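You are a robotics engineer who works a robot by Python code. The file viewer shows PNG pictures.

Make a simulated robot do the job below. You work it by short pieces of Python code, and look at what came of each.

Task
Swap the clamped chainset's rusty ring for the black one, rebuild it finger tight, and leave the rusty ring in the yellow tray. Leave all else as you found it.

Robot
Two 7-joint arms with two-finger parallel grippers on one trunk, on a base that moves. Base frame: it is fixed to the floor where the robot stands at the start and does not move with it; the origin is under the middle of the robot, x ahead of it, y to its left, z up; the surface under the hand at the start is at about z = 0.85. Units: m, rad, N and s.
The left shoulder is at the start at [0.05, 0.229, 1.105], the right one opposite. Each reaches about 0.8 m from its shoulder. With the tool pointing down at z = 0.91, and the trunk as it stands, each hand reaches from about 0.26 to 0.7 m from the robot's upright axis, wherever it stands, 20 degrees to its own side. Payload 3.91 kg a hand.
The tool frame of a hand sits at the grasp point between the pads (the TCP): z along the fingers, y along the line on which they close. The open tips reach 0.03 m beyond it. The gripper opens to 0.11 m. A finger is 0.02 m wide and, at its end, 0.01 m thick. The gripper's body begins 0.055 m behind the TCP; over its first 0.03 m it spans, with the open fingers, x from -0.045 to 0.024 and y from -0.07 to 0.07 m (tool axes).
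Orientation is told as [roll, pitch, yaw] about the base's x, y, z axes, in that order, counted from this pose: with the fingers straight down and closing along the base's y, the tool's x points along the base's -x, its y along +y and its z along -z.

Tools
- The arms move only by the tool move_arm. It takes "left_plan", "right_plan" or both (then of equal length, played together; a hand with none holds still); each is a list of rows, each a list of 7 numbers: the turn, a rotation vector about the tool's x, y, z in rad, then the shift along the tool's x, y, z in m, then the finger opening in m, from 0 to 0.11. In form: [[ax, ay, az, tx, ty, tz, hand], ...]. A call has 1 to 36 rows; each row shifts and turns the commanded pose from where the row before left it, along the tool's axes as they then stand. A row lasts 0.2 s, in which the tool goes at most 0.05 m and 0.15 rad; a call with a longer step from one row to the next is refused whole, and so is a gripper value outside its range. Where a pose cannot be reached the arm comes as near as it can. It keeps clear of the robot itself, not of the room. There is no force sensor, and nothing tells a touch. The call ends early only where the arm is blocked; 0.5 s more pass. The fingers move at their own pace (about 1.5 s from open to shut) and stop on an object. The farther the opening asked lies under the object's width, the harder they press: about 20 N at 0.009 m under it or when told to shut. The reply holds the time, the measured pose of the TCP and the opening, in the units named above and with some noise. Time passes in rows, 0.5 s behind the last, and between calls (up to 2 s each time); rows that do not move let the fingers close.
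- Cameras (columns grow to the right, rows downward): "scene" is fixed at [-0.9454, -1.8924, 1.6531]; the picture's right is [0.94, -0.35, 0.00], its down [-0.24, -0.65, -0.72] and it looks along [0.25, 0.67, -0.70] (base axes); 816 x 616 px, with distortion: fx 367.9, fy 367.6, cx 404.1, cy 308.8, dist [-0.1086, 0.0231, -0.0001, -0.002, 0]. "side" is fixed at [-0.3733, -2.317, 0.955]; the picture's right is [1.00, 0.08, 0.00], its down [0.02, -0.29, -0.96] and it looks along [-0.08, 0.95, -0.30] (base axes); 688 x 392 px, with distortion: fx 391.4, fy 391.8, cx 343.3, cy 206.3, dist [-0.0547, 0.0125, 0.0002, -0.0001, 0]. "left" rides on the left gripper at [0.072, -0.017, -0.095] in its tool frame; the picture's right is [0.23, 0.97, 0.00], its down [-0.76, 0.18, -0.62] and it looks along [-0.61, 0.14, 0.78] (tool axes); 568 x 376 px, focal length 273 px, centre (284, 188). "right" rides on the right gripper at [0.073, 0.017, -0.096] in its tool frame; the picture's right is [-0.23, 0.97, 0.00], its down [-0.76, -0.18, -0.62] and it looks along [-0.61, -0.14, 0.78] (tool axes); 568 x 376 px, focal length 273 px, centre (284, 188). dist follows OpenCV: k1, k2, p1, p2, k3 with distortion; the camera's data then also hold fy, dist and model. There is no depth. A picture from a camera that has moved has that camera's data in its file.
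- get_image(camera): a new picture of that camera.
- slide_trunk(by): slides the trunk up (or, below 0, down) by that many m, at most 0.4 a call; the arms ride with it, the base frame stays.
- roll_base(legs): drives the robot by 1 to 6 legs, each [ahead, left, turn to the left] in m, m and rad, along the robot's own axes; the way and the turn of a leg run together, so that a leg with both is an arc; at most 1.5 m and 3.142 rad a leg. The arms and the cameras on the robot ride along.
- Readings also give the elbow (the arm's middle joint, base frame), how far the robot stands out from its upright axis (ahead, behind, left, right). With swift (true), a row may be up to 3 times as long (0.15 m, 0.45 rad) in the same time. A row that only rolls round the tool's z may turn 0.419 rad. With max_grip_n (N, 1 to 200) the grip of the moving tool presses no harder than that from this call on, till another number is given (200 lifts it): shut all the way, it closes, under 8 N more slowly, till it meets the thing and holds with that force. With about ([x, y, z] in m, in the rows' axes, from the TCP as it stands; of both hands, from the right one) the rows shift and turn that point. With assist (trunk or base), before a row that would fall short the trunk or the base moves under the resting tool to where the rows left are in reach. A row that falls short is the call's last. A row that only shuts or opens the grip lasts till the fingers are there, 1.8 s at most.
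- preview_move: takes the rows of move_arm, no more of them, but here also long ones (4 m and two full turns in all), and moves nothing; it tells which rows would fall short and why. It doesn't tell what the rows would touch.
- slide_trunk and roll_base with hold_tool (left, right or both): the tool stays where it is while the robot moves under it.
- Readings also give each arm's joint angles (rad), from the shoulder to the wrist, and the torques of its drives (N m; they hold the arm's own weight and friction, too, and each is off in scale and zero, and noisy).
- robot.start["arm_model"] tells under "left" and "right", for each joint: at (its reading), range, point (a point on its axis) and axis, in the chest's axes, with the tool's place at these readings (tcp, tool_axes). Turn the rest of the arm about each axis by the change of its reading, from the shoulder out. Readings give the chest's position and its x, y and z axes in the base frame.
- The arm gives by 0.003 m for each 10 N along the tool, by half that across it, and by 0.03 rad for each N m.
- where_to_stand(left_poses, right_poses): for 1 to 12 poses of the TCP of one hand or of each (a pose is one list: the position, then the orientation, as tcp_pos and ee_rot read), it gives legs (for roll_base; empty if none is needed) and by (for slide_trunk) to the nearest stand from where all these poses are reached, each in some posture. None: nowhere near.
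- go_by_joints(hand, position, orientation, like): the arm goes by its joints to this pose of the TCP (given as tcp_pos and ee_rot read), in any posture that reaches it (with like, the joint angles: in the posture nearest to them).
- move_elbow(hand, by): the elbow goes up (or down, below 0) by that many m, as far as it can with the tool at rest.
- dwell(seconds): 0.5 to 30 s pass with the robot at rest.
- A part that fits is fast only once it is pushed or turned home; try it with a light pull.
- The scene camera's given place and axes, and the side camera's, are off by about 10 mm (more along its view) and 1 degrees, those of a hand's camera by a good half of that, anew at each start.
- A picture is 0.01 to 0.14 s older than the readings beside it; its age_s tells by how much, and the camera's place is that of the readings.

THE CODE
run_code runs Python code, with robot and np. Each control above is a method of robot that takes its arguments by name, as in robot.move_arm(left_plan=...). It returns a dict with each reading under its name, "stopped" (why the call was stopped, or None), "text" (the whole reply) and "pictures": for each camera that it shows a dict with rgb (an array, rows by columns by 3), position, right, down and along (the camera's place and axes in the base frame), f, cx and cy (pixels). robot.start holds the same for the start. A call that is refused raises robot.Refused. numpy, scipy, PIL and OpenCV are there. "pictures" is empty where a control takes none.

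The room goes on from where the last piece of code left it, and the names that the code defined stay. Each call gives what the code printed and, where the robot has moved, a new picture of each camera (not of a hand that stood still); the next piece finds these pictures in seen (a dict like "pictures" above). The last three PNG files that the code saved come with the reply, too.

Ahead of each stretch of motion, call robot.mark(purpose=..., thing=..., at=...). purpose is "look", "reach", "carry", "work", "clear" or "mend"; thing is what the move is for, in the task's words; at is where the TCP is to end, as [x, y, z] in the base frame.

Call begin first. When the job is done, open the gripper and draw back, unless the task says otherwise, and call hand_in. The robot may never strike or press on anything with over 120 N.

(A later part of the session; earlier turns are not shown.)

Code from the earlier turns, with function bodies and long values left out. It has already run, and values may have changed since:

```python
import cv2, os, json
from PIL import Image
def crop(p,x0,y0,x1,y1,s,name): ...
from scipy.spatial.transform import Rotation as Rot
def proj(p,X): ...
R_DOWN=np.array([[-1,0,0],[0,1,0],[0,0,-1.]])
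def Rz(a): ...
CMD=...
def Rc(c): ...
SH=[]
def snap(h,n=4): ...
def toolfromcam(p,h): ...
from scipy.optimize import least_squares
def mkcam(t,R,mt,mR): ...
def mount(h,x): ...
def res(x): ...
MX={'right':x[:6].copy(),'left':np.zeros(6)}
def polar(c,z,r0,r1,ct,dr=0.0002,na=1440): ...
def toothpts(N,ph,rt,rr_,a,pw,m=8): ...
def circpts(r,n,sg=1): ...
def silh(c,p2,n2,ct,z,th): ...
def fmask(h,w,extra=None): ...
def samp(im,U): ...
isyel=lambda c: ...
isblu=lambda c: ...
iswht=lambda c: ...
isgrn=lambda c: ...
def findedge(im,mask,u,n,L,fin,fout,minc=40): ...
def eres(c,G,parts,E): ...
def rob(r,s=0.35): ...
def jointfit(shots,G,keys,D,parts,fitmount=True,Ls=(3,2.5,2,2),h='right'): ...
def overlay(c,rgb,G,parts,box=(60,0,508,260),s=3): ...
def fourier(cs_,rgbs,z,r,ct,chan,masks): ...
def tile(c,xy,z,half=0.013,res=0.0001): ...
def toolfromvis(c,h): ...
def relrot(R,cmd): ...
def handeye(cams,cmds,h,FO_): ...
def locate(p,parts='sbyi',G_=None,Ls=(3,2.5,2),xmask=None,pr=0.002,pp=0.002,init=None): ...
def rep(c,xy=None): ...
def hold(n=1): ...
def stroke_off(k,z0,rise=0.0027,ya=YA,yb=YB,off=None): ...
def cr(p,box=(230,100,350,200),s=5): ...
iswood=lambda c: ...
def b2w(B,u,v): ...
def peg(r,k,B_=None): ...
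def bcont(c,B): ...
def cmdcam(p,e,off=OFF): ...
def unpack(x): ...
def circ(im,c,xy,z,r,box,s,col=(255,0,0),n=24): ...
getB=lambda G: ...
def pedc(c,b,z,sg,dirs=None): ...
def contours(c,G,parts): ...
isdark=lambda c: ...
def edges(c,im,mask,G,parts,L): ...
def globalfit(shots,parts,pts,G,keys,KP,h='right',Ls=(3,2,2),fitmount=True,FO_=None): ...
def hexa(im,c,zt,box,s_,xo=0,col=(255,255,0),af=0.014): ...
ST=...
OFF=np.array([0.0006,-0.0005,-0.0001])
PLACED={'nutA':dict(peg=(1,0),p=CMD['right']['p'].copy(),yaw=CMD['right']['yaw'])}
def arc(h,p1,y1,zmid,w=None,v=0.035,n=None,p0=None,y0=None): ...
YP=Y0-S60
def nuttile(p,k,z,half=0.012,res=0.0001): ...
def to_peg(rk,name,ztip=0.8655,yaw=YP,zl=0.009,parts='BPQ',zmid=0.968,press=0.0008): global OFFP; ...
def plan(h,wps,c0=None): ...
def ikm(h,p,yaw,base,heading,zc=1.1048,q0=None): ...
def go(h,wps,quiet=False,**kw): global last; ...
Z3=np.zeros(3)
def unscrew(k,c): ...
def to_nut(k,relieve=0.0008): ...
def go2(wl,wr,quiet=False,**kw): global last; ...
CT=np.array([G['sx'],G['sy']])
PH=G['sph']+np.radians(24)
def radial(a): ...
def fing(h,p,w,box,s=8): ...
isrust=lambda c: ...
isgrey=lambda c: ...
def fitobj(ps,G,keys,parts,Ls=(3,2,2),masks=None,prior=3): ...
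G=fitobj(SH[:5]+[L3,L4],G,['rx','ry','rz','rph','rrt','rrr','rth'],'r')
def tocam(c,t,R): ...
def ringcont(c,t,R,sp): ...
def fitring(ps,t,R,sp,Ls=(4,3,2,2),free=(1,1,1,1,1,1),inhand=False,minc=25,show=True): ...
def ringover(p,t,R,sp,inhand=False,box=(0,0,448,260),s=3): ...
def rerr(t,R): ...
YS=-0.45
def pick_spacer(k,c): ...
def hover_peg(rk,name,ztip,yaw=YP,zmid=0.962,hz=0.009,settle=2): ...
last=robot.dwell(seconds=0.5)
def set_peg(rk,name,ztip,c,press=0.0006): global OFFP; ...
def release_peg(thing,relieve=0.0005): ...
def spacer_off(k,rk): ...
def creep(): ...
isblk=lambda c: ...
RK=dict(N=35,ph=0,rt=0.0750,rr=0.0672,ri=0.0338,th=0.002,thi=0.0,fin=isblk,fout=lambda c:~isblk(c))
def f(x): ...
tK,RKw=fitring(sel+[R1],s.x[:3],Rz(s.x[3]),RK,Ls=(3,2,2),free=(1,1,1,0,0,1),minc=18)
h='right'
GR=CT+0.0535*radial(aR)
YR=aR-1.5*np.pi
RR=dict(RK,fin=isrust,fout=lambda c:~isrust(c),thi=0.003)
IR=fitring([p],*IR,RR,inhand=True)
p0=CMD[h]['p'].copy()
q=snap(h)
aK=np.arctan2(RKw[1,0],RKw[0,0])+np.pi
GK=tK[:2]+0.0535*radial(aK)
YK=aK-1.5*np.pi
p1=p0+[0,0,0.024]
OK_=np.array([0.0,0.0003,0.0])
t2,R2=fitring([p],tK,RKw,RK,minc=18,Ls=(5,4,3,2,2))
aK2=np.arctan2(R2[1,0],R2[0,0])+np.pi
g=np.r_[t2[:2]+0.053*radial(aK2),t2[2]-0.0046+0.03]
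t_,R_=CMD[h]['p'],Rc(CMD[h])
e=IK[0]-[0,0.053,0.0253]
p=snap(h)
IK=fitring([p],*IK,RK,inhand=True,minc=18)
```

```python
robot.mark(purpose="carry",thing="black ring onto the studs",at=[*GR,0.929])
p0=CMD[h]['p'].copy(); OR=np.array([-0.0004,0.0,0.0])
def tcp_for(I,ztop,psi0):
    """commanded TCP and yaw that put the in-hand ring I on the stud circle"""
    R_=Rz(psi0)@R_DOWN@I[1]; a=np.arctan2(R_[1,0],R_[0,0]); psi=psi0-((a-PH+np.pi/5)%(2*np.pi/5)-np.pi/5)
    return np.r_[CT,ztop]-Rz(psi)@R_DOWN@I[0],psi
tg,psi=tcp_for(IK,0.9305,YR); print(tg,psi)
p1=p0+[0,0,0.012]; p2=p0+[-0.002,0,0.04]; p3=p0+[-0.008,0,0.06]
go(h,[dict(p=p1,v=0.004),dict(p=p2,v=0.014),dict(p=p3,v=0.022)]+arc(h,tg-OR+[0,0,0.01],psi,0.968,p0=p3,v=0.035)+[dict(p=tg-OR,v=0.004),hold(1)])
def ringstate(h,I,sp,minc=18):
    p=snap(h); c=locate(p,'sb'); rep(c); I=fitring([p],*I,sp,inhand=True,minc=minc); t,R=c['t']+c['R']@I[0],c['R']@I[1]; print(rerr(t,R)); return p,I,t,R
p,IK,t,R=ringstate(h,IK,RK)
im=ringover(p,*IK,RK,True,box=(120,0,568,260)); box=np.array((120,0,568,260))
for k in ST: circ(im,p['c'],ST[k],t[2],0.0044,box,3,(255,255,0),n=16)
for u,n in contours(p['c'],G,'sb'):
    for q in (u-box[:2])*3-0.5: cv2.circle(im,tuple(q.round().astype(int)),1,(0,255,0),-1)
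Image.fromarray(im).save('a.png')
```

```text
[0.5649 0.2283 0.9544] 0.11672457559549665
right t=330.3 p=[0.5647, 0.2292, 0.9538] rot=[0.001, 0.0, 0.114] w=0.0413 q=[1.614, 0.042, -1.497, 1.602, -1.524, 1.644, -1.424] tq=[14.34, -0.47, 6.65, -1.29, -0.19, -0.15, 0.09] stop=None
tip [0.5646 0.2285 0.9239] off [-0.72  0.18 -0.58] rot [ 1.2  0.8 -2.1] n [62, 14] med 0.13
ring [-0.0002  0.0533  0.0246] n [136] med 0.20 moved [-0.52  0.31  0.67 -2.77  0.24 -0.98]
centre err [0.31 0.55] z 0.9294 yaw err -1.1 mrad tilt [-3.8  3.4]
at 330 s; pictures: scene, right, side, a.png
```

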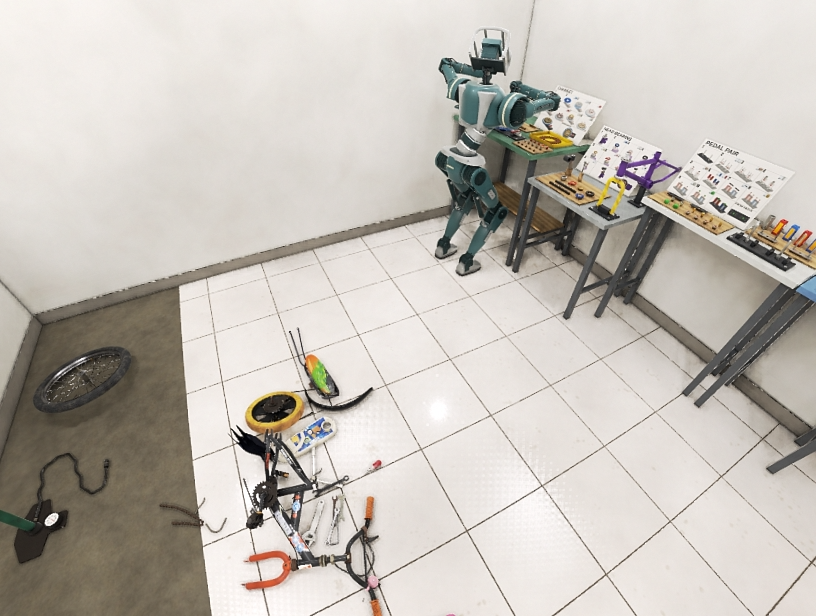

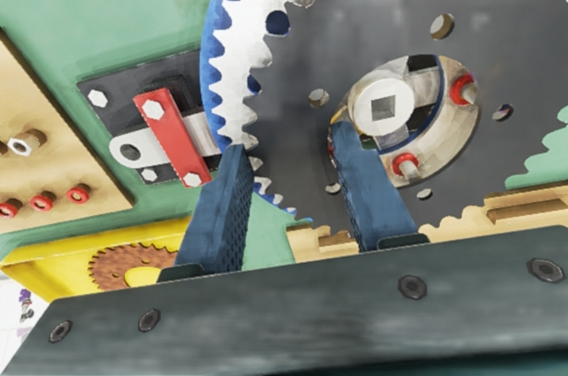

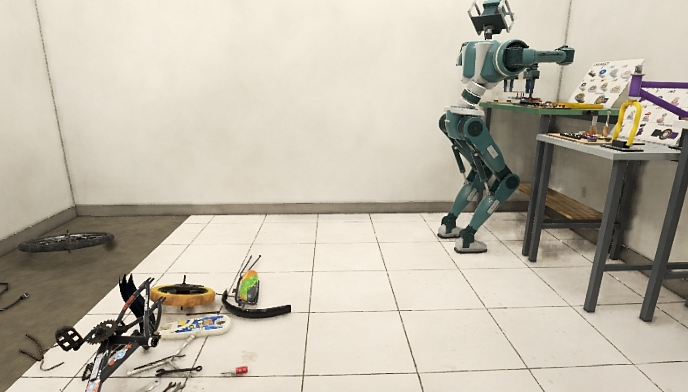

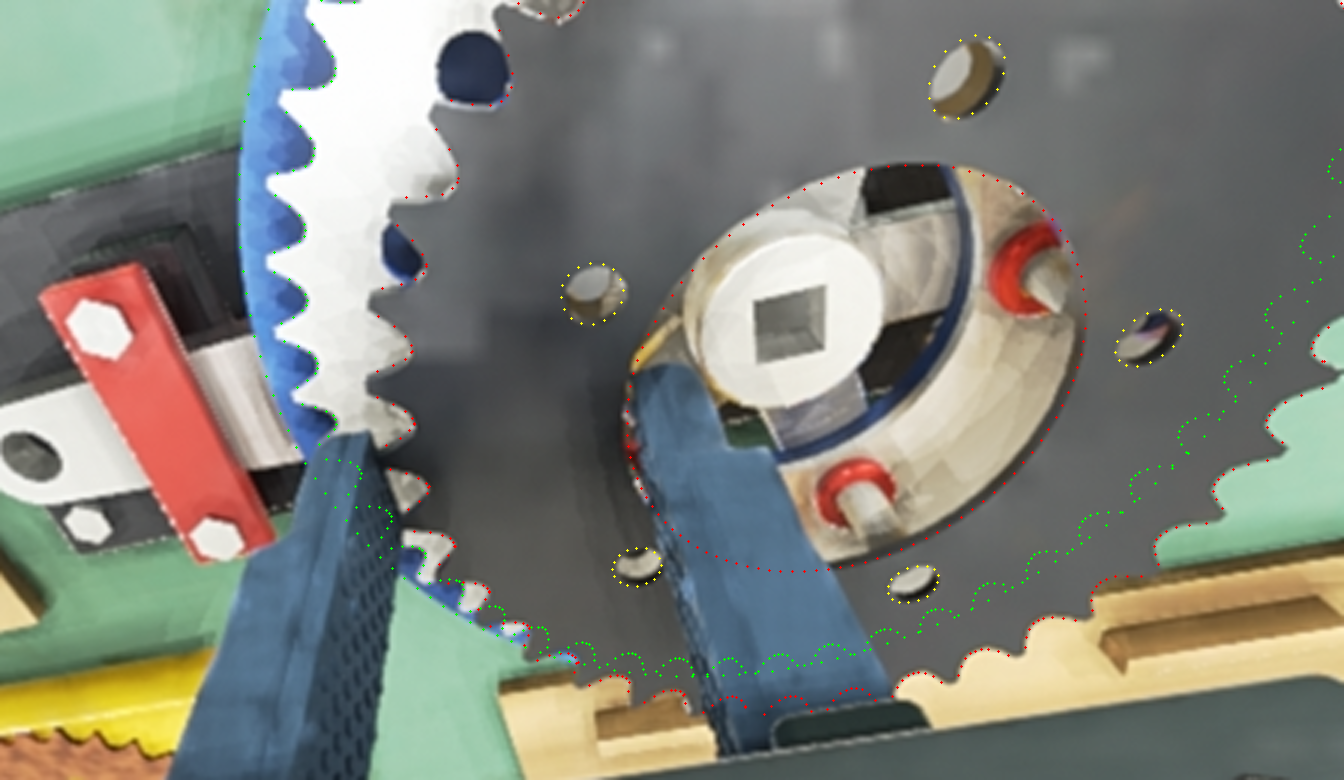

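```python
p0=CMD[h]['p']+[-0.0001,-0.0002,0]
go(h,[dict(p=p0-[0,0,0.009],v=0.0015),hold(1)])
p,IK,t,R=ringstate(h,IK,RK); crop(p,120,0,568,260,3,'a.png')
```

```text
right t=332.0 p=[0.5653, 0.2283, 0.9466] rot=[0.002, 0.0, 0.116] w=0.0413 q=[1.602, 0.045, -1.508, 1.607, -1.538, 1.63, -1.424] tq=[14.53, 0.13, 6.24, -1.35, -0.21, -0.1, 0.17] stop=None
tip [0.5646 0.2283 0.9165] off [-0.68  0.16  1.05] rot [ 0.9  0.4 -1.2] n [73, 14] med 0.14
ring [-0.0002  0.053   0.0249] n [136] med 0.21 moved [-0.01 -0.3   0.3  -4.04 -7.59 -3.55]
centre err [0.28 0.02] z 0.9217 yaw err 3.3 mrad tilt [ 0.8 -4.1]
at 332 s; pictures: scene, right, side, a.png
```

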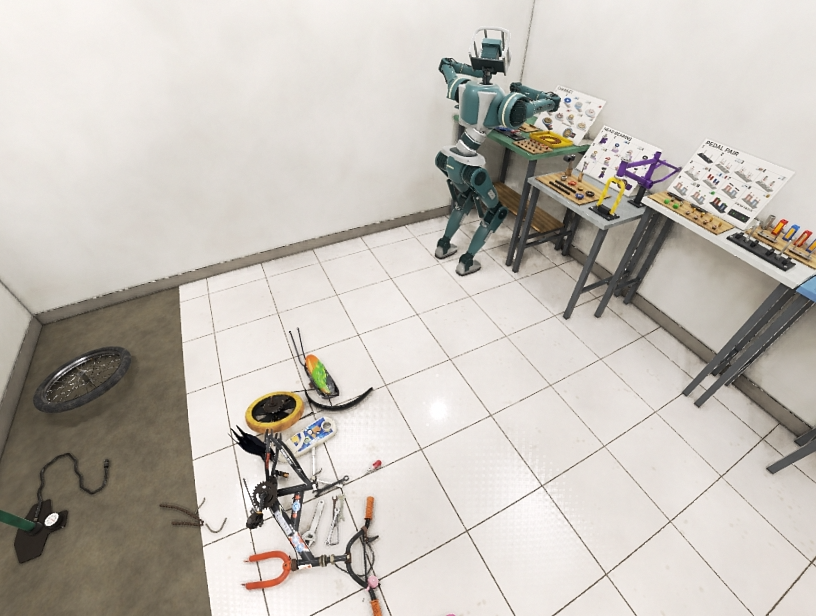

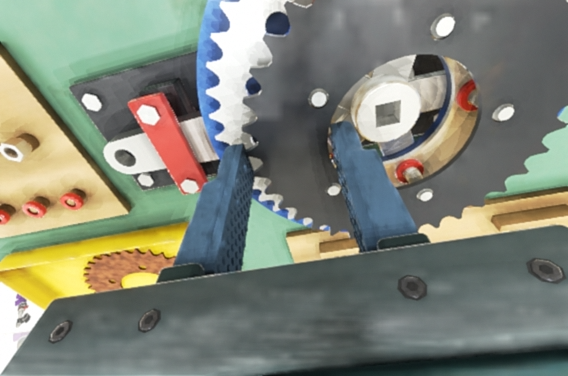

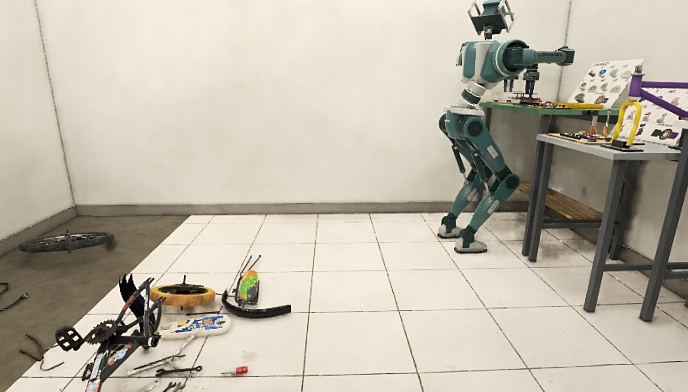

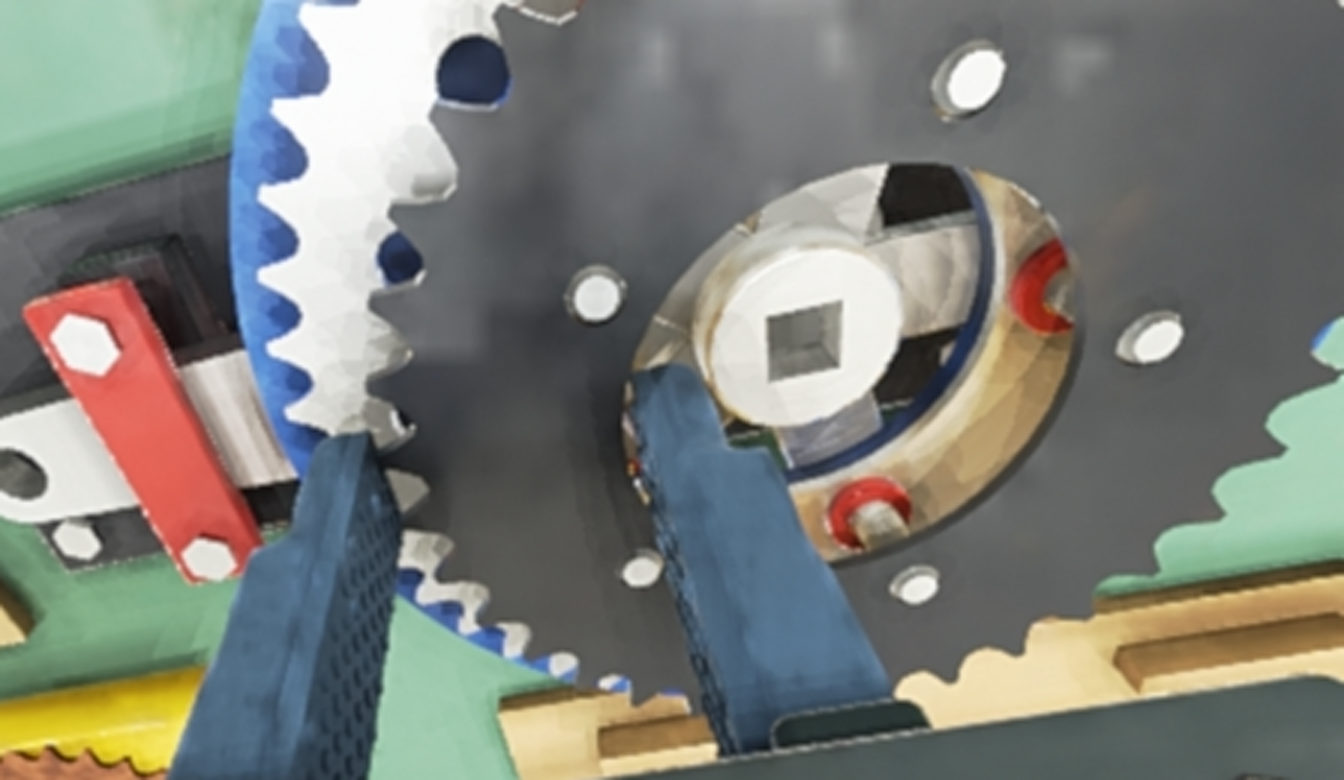

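```python
go(h,[dict(p=np.r_[p0[:2],0.9375],v=0.002),hold(1)])
p,IK,t,R=ringstate(h,IK,RK); assert t[2]<0.9155
go(h,[dict(p=np.r_[p0[:2],0.9285],v=0.002),hold(1)])
p,IK,t,R=ringstate(h,IK,RK); crop(p,120,0,568,260,3,'a.png')
```

```text
right t=333.1 p=[0.5653, 0.2274, 0.9374] rot=[0.004, 0.005, 0.117] w=0.0413 q=[1.588, 0.047, -1.522, 1.607, -1.55, 1.616, -1.426] tq=[13.95, 0.96, 6.11, -1.66, -0.45, 0.36, 0.05] stop=None
tip [0.5647 0.2281 0.9075] off [-0.56  0.03  0.09] rot [ 3.9  3.3 -1.8] n [106, 19] med 0.13
ring [-0.0003  0.0529  0.0249] n [140] med 0.23 moved [-0.07 -0.05  0.05 -1.38  1.86 -1.6 ]
centre err [ 0.52 -0.16] z 0.9128 yaw err 4.3 mrad tilt [5.  0.9]
right t=334.4 p=[0.5664, 0.2286, 0.9298] rot=[0.004, 0.001, 0.116] w=0.0413 q=[1.576, 0.049, -1.534, 1.611, -1.564, 1.604, -1.424] tq=[13.93, 1.1, 5.17, -1.71, -0.6, 0.24, 0.05] stop=None
tip [0.5647 0.2281 0.8996] off [-0.56  0.04  1.13] rot [ 4.7  1.  -1.9] n [112, 17] med 0.13
ring [-0.0004  0.0529  0.0251] n [125] med 0.26 moved [-0.11 -0.06  0.14 -2.13 -0.8  -1.73]
centre err [ 0.63 -0.2 ] z 0.9048 yaw err 5.9 mrad tilt [ 8. -2.]
at 334 s; pictures: scene, right, side, a.png
```

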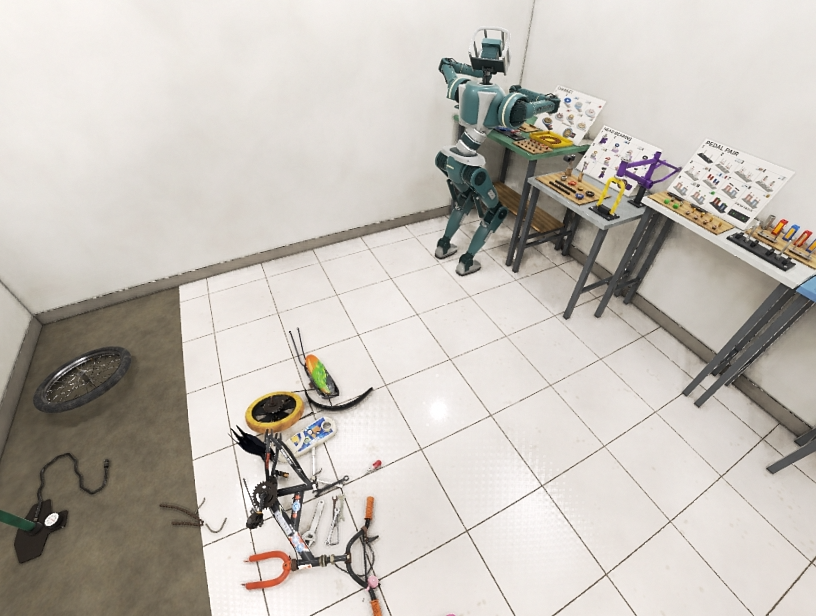

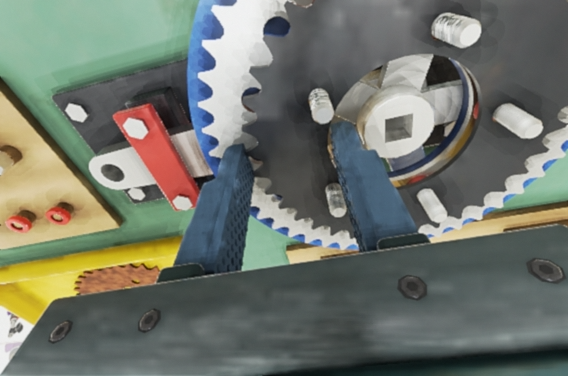

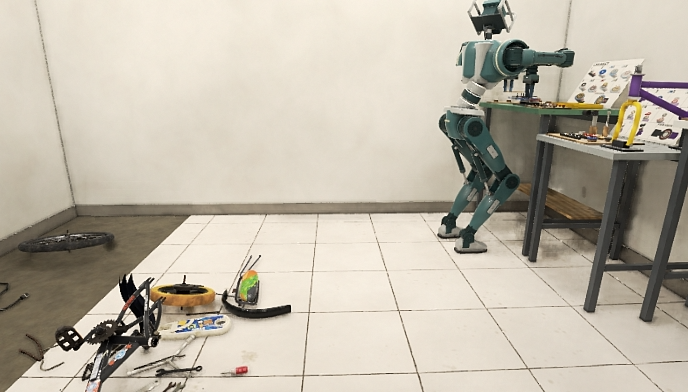

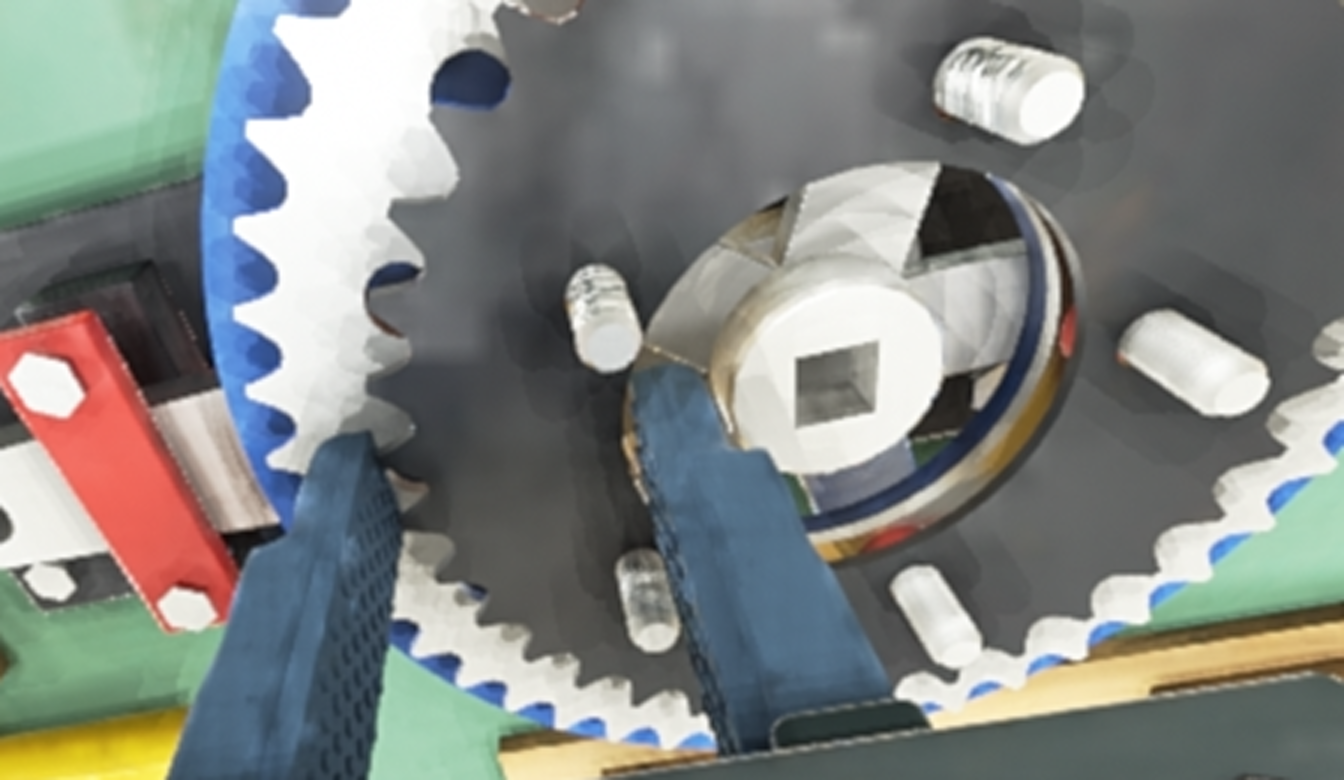

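```python
isred=lambda c:(c[...,0]>1.75*c[...,1])&(c[...,0]>55)
def fmask2(h,w):
    c=mkcam(np.zeros(3),np.eye(3),*mount(h,MX[h])); m=np.zeros((376,568),np.uint8)
    for s_ in(-1,1):
        pts=[(x,s_*(w/2+y),z) for x in(-0.0096,0.0096) for y,z in[(0.0008,0.0303),(0.011,0.0303),(0.0008,-0.03),(0.02,-0.03)]]
        pts=[q for q in pts if not(q[0]<0 and abs(q[1])<w/2+0.001 and s_<0)]+([(0.0,s_*(w/2+0.0025),0.0303)] if s_<0 else [])
        cv2.fillConvexPoly(m,cv2.convexHull((proj(c,pts)-0.5).round().astype(np.int32)),1)
    return cv2.dilate(m,np.ones((5,5),np.uint8))
SPR,SPH=0.008,0.0046
def fitsp(p,xy,zb,c=None,show=False):
    c=c or p['c']; im=p['rgb'].astype(np.float32); im=np.stack([im[...,0],im[...,1],im[...,1]],-1)
    ratio=(im[...,0]/(im[...,1]+8)).clip(0,3)*80; im2=np.stack([ratio]*3,-1); m=fmask2(p['h'],p['rr'][p['h']+'_grip_width']); x=np.zeros(3)
    cont=lambda x:silh(c,*circpts(SPR+x[2]*1e-3,48),xy+x[:2]*1e-3,zb+SPH,SPH)
    for L in(4,3,2.5):
        e,ok=findedge(im2,m,*cont(x),L,lambda v:v[...,0]>135,lambda v:v[...,0]<150,50)
        def f(x): u,n=cont(x); return np.r_[rob(np.einsum('ij,ij->i',e-u,n)[ok],0.6),x[:2]/3,x[2]/0.3]
        x=least_squares(f,x).x
    if show: return x,int(ok.sum()),cont(x)[0]
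    return xy+x[:2]*1e-3,int(ok.sum()),x[2]
p0=CMD[h]['p'].copy()
robot.mark(purpose="clear",thing="black ring on the studs",at=list(p0+[0,0,0.032]))
go(h,[dict(p=p0+[0,0,0.0008]),dict(w=0.052),dict(p=p0+[0,0,0.012],v=0.006),dict(p=p0+[0,0,0.033],v=0.011),hold(1)])
p=snap(h); c=locate(p,'sb'); t,R=fitring([p],np.r_[CT,0.905],Rz(PH),RK,minc=18); print(rerr(t,R)); crop(p,120,0,568,260,3,'a.png')
assert abs(t[2]-0.905)<0.0012
robot.mark(purpose="reach",thing="spacer on its peg",at=[*peg(2,0),0.8955])
ZP=0.8654; OFFP=np.array([0.0013,-0.0005,-0.0012])
go(h,arc(h,np.r_[peg(2,0),0.915]-OFFP,YP,0.962,w=0.024)+[dict(p=np.r_[peg(2,0),ZP+0.03]-OFFP,v=0.005),hold(1)])
p=snap(h); c=locate(p,'BPQ'); rep(c,peg(2,0)); x,n,u=fitsp(p,peg(2,0),0.8637,show=True); print(x,n)
im=cr(p,(245,115,335,185),10)
for q in (u-[245,115])*10: cv2.circle(im,tuple(q.round().astype(int)),2,(0,255,0),-1)
Image.fromarray(im).save('b.png')
for q in SH:
    if q['h']=='right' and 'c' in q and 'tip' in q['c'] and abs(q['cmd']['yaw']-YS)<0.01 and q['c']['tip'][2]<0.908:
        k=min(ST,key=lambda k:np.linalg.norm(ST[k]-q['c']['tip'][:2])); print(k,q['rr']['right_grip_width'],fitsp(q,ST[k],0.905,show=True)[:2])
```

```text
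right t=336.2 p=[0.5663, 0.2281, 0.9618] rot=[0.006, 0.001, 0.116] w=0.0523 q=[1.627, 0.045, -1.485, 1.599, -1.513, 1.653, -1.429] tq=[13.68, -0.63, 6.38, -1.5, -0.02, 0.02, 0.05] stop=None
ring [0.5586 0.2811 0.9053] n [186] med 0.28 moved [ 0.19  0.21  0.3  -0.14 -0.02 -2.21]
centre err [0.19 0.21] z 0.9053 yaw err -2.2 mrad tilt [-0.1 -0. ]
right t=339.1 p=[0.6213, 0.0429, 0.8971] rot=[0.001, 0.0, -0.936] w=0.0243 q=[1.546, 0.672, -1.592, 2.035, -1.606, 1.545, -0.574] tq=[12.33, -0.07, 5.93, -0.76, -0.09, -0.04, 0.08] stop=None
tip [0.6215 0.0425 0.8657] off [ 1.52 -0.1  -0.86] rot [ 2.4 -0.8 -6.5] n [58, 36, 40] med 0.13 err [0.27 0.4 ]
[-0.0192  0.9474 -0.5866] 48
A 0.0243 (array([ 0.018 , -0.1947, -0.1085]), 33)
A 0.0147 (array([-0.1296,  0.5968, -0.2914]), 23)
E 0.0234 (array([0.4703, 0.0063, 0.2603]), 35)
E 0.015 (array([-0.1209,  0.0557, -0.1137]), 25)
D 0.0235 (array([0.6934, 0.6526, 0.4175]), 33)
D 0.0147 (array([0.1274, 0.7315, 0.1584]), 22)
C 0.0235 (array([-0.639 ,  0.3365, -0.2516]), 31)
C 0.0147 (array([-0.6133,  0.4394, -0.2507]), 25)
B 0.0239 (array([-0.1414,  0.0424, -0.0599]), 34)
B 0.0146 (array([-0.5138, -0.2773, -0.4598]), 24)
at 339 s; pictures: scene, right, side, a.png, b.png
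```

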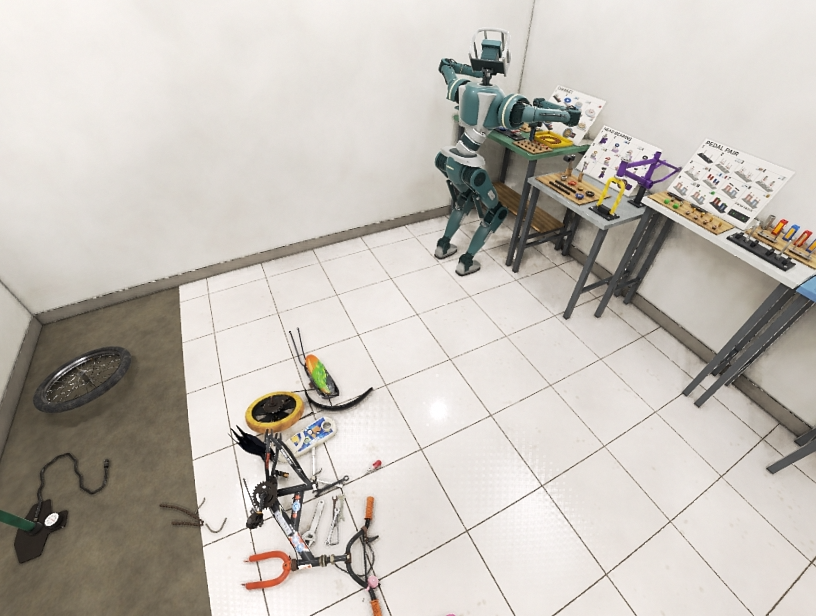

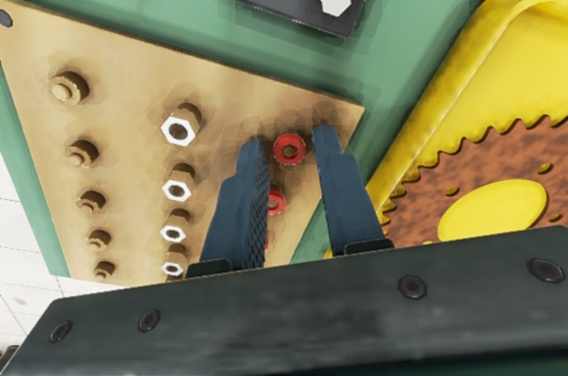

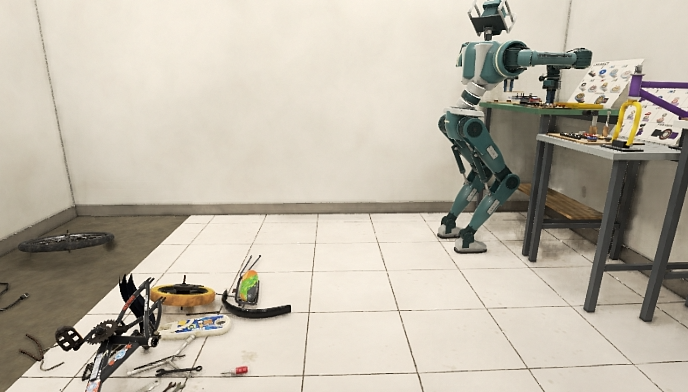

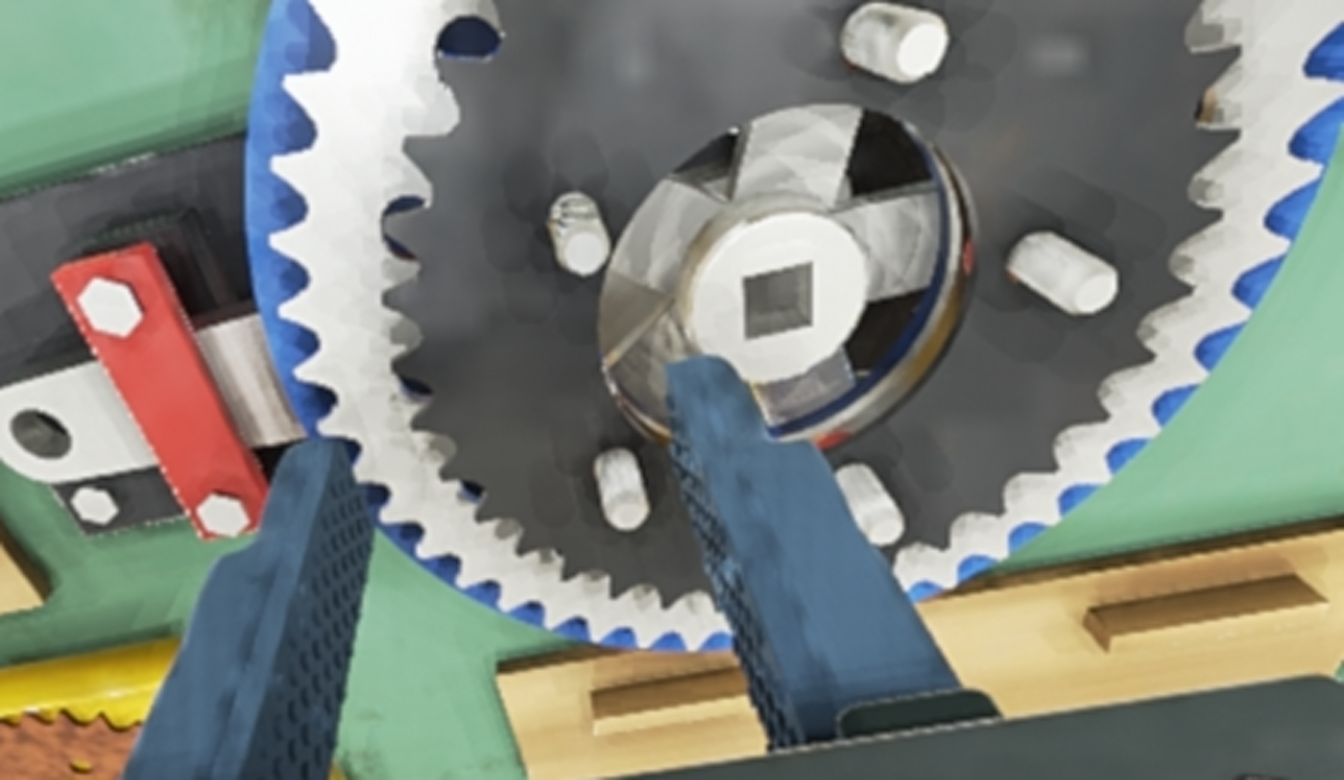

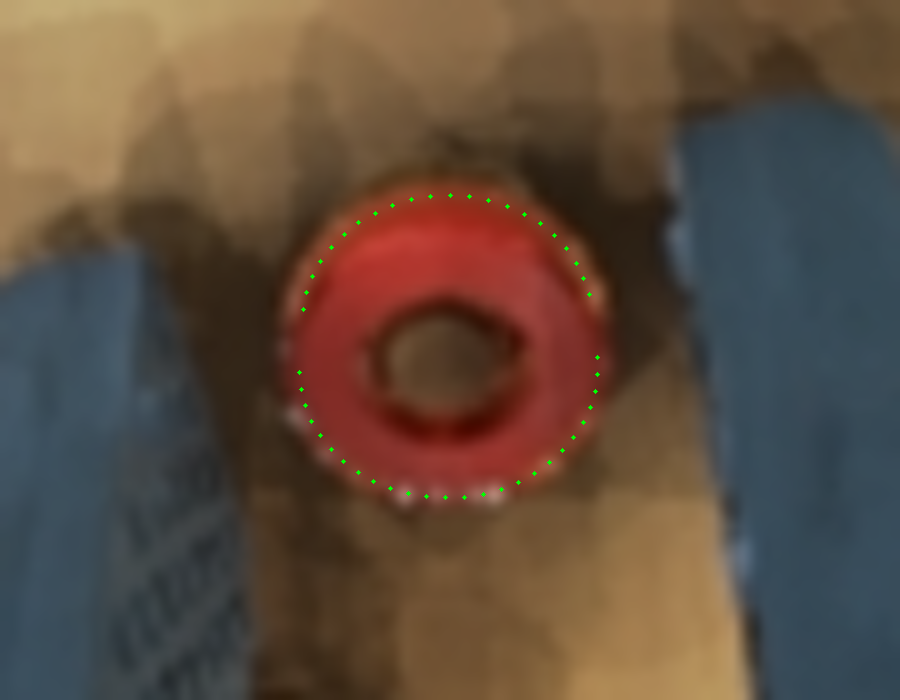

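```python
STOP=0.9228
def grab_spacer(rk,c):
    h='right'; p=SH[-1]; xy,n,_=fitsp(p,peg(*rk),0.8637); e=c['tip']-np.r_[xy,ZP]; print('before close',(e*1000).round(2))
    assert np.abs(e).max()<0.003
    go(h,([dict(p=CMD[h]['p']-e*[0.55,0.55,0.8]),hold(1)] if np.abs(e).max()>0.0009 else [])+[dict(w=0.004)],quiet=True)
    p=snap(h); c=locate(p,'BPQ'); xy,n,_=fitsp(p,xy,0.8637); w=last['right_grip_width']; assert 0.0135<w<0.0165,w
    I=c['R'].T@(np.r_[xy,0.8637]-c['t']); print('in hand',(I*1000).round(2),n,w); return I,p
def inhand_sp(p,I):
    """spacer centre (bottom face) in the tool frame, height kept"""
    c=mkcam(np.zeros(3),R_DOWN,*mount('right',MX['right'])); X=R_DOWN@I
    xy,n,_=fitsp(p,X[:2],X[2],c=c); return R_DOWN.T@np.r_[xy,X[2]],n
def over_stud(k,I,yaw,name,gap=0.003):
    h='right'; p0=CMD[h]['p'].copy(); robot.mark(purpose="carry",thing=name+" onto its stud",at=[*ST[k],0.937])
    tg=np.r_[ST[k],STOP+gap]-Rz(yaw)@R_DOWN@I-OFF; p1=p0+[0,0,0.008]; p2=p0+[0,0,0.018]
    go(h,[dict(p=p1,v=0.004),dict(p=p2,v=0.01)]+arc(h,tg+[0,0,0.009],yaw,0.97,p0=p2)+[dict(p=tg,v=0.0045),hold(1)],quiet=True)
    p=snap(h); c=locate(p,'sb'); OFF[:]=0.6*OFF+0.4*c['off']; return p,c
OFF[:]=[-0.0004,0.0006,0.0003]
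I,pg=grab_spacer((2,0),c)
p,c=over_stud('A',I,YS,'spacer'); rep(c,ST['A']); I2,n=inhand_sp(p,I); X=c['t']+c['R']@I2; print(I2*1000,n,'spacer err',((X-np.r_[ST['A'],STOP])*1000).round(2))
Image.fromarray(np.hstack([cr(x,(245,105,335,185),7) for x in(pg,p)])).save('a.png')
```

```text
before close [ 0.29 -0.54  0.3 ]
in hand [ 1.08 -0.02 31.8 ] 39 0.0144
tip [0.5365 0.2429 0.9278] off [-2.06  0.85  0.5 ] rot [ 4.5 -4.2 -7.7] n [178, 34] med 0.11 err [-0.69 -0.18]
[ 1.0864  0.0997 31.7998] 36 spacer err [-1.62  0.4   3.16]
at 343 s; pictures: scene, right, side, a.png
```

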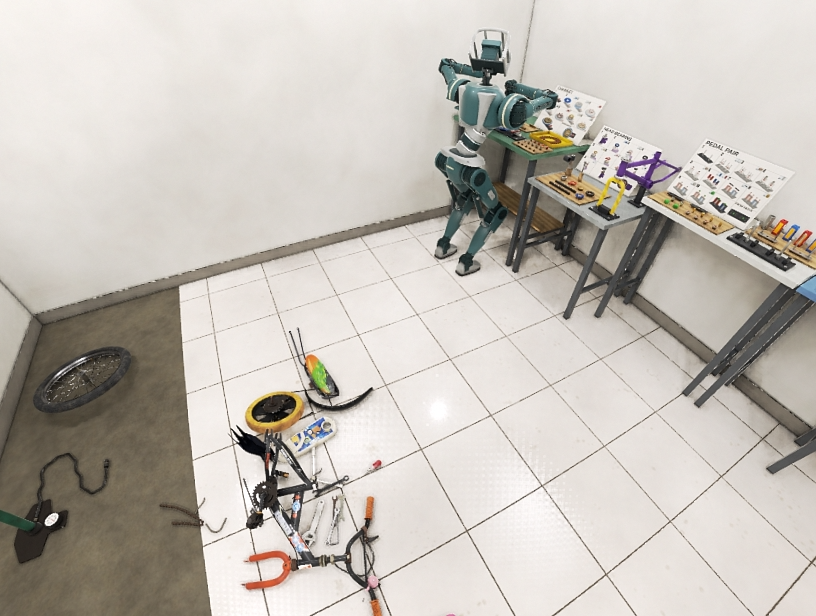

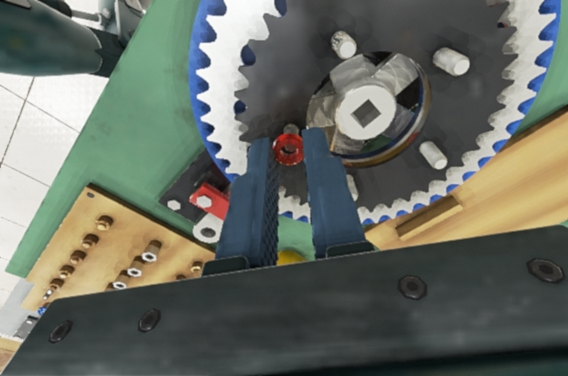

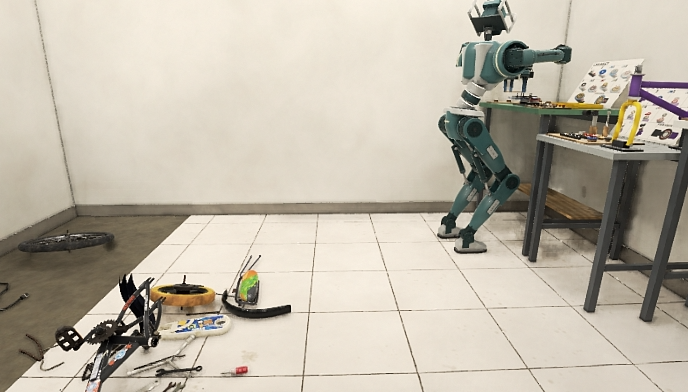

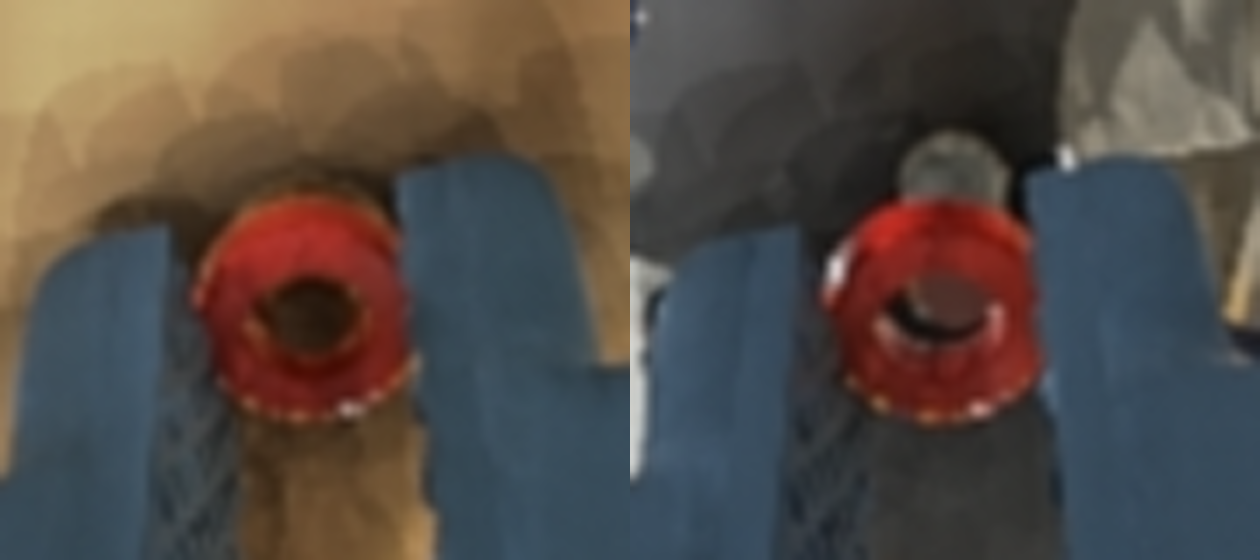

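```python
def align(k,I,p,c,tol=0.0007,gain=0.65):
    h='right'
    for it in range(4):
        e=c['t']+c['R']@I-np.r_[ST[k],STOP]; print('  err',(e*1000).round(2))
        if np.linalg.norm(e[:2])<tol: return p,c,e
        dz=min(0,0.002-e[2])*0.5
        go(h,[dict(p=CMD[h]['p']+np.r_[-gain*e[:2],dz]),hold(1)],quiet=True); p=snap(h); c=locate(p,'sb')
    raise RuntimeError('not aligned')
def spacer_down(k,I,p,c):
    h='right'; p,c,e=align(k,I,p,c); p0=CMD[h]['p']+np.r_[-0.4*e[:2],0]; z0=(c['t']+c['R']@I)[2]; o0=c['off'][2]
    go(h,[dict(p=p0-[0,0,e[2]+0.0045],v=0.002),hold(1)],quiet=True)
    p1=snap(h); c=locate(p1,'sb'); X=c['t']+c['R']@I; print('  entering',((X-np.r_[ST[k],STOP])*1000).round(2))
    if X[2]>STOP-0.002: Image.fromarray(cr(p1,(245,105,335,185),7)).save('a.png'); raise RuntimeError('blocked')
    go(h,[dict(p=CMD[h]['p']-[0,0,X[2]-0.905+0.0009],v=0.003),hold(1)],quiet=True)
    p2=snap(h); c=locate(p2,'sb'); X=c['t']+c['R']@I; print('  seated',((X-np.r_[ST[k],0.905])*1000).round(2),last['right_grip_width'])
    assert X[2]<0.9062
    return p,p1,p2
ps=spacer_down('A',I2,p,c)
Image.fromarray(np.hstack([cr(x,(245,105,335,185),5) for x in ps])).save('a.png')
```

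```text
err [-1.62  0.4   3.16]
  err [-0.41 -0.    1.75]
  entering [ 0.69  0.19 -3.87]
  seated [0.69 0.35 0.01] 0.0143
at 346 s; pictures: scene, right, side, a.png
```

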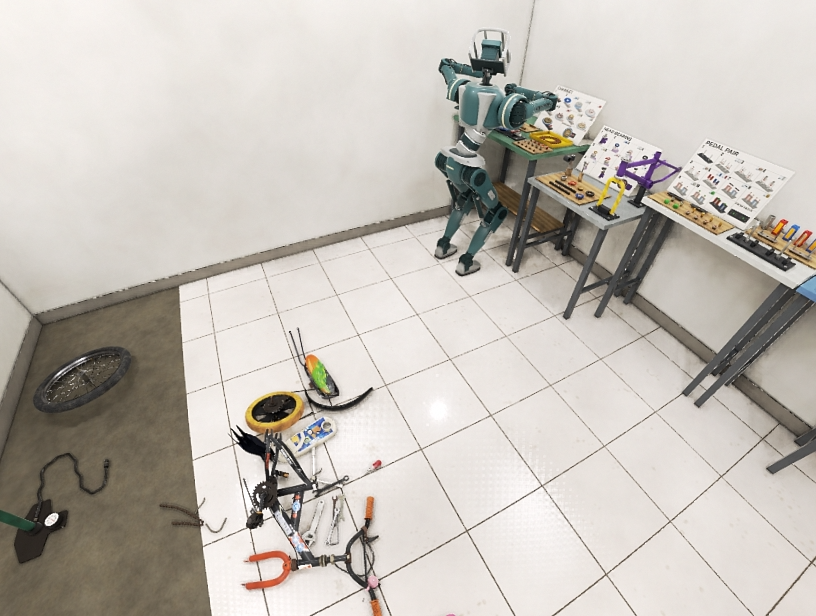

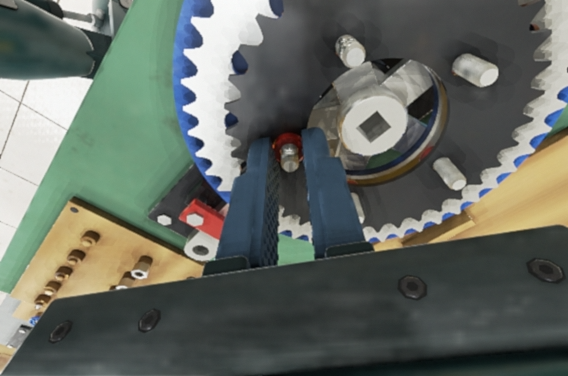

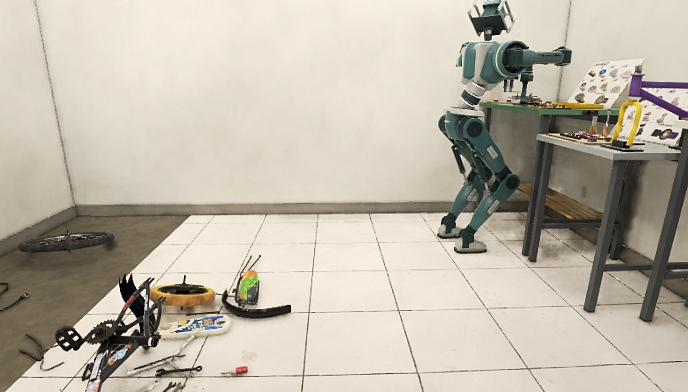

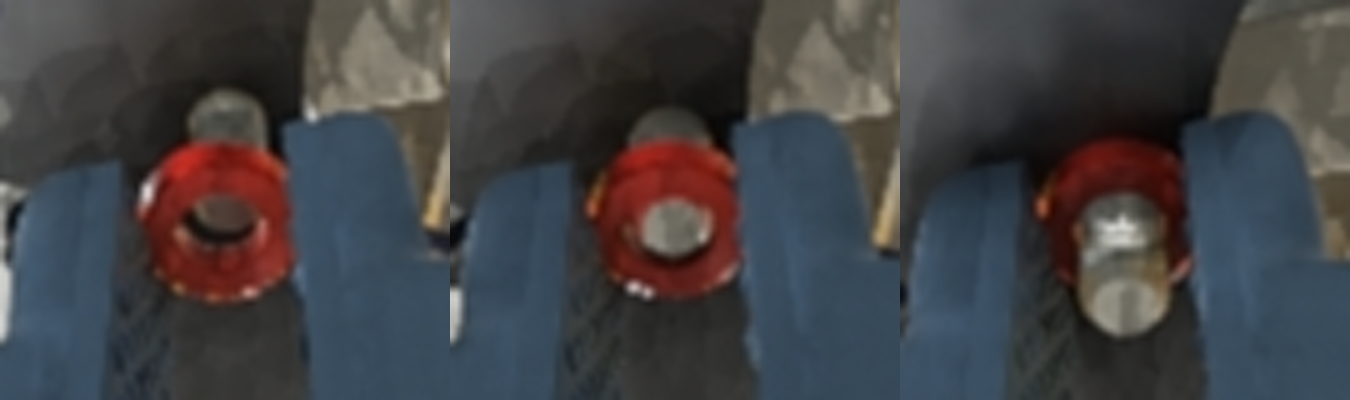

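```python
def leave_stud(thing,rise=0.022):
    h='right'; p0=CMD[h]['p'].copy(); robot.mark(purpose="clear",thing=thing+" on its stud",at=list(p0+[0,0,rise]))
    go(h,[dict(p=p0+[0,0,0.0008]),dict(w=0.024)],quiet=True); q=snap(h)
    return q,[dict(p=p0+[0,0,0.01],v=0.005),dict(p=p0+[0,0,rise],v=0.012)],p0+[0,0,rise]
def spacer_on(k,rk):
    global OFFP
    h='right'; q,wps,p1=leave_stud('spacer')
    robot.mark(purpose="reach",thing="spacer on its peg",at=[*peg(*rk),0.8955])
    xy=PLACED['spacer '+k]['tip'][:2]*0.5+peg(*rk)*0.5
    go(h,wps+arc(h,np.r_[xy,0.915]-OFFP,YP,0.966,p0=p1)+[dict(p=np.r_[xy,ZP+0.03]-OFFP,v=0.005),hold(1)],quiet=True)
    p=snap(h); c=locate(p,'BPQ'); rep(c,xy); OFFP=0.6*OFFP+0.4*c['off']
    I,pg=grab_spacer(rk,c)
    p,c=over_stud(k,I,YS,'spacer'); I2,n=inhand_sp(p,I); print((I2*1000).round(2),n); assert n>15 and np.abs(I2-I).max()<0.001
    ps=spacer_down(k,I2,p,c)
    return np.hstack([cr(x,(245,110,335,185),4) for x in(q,pg,ps[0],ps[2])])
OFF[:]=[-0.0008,0.0007,0.0003]
ims=[]
for k,rk in(('E',(2,1)),('D',(2,2))):
    print(k); ims.append(spacer_on(k,rk)); Image.fromarray(np.vstack(ims)).save('b.png')
```

```text
E
tip [0.6262 0.0062 0.8645] off [ 1.87 -0.46 -2.05] rot [ 4.2  1.1 -5.9] n [36, 43, 46] med 0.17 err [0.6  0.01]
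before close [ 0.64 -0.16 -0.9 ]
in hand [ 0.25 -0.06 31.22] 39 0.0148
[ 0.36 -0.16 31.22] 40
  err [0.79 0.14 2.05]
  err [ 0.77 -0.01  1.93]
  err [0.28 0.16 1.95]
  entering [-0.5  -0.05 -4.29]
  seated [-0.51  0.19  0.3 ] 0.0148
D
tip [ 0.63   -0.0299  0.8669] off [ 1.88 -0.15 -0.02] rot [ 2.2 -1.3  2.3] n [31, 36, 38] med 0.15 err [0.34 0.28]
before close [0.53 0.59 1.53]
in hand [ 0.39 -0.04 30.92] 37 0.0145
[ 0.47  0.25 30.92] 37
  err [0.57 0.31 3.36]
  entering [ 0.57  0.45 -5.13]
  seated [0.09 1.04 0.26] 0.0145
at 372 s; pictures: scene, right, side, b.png
```

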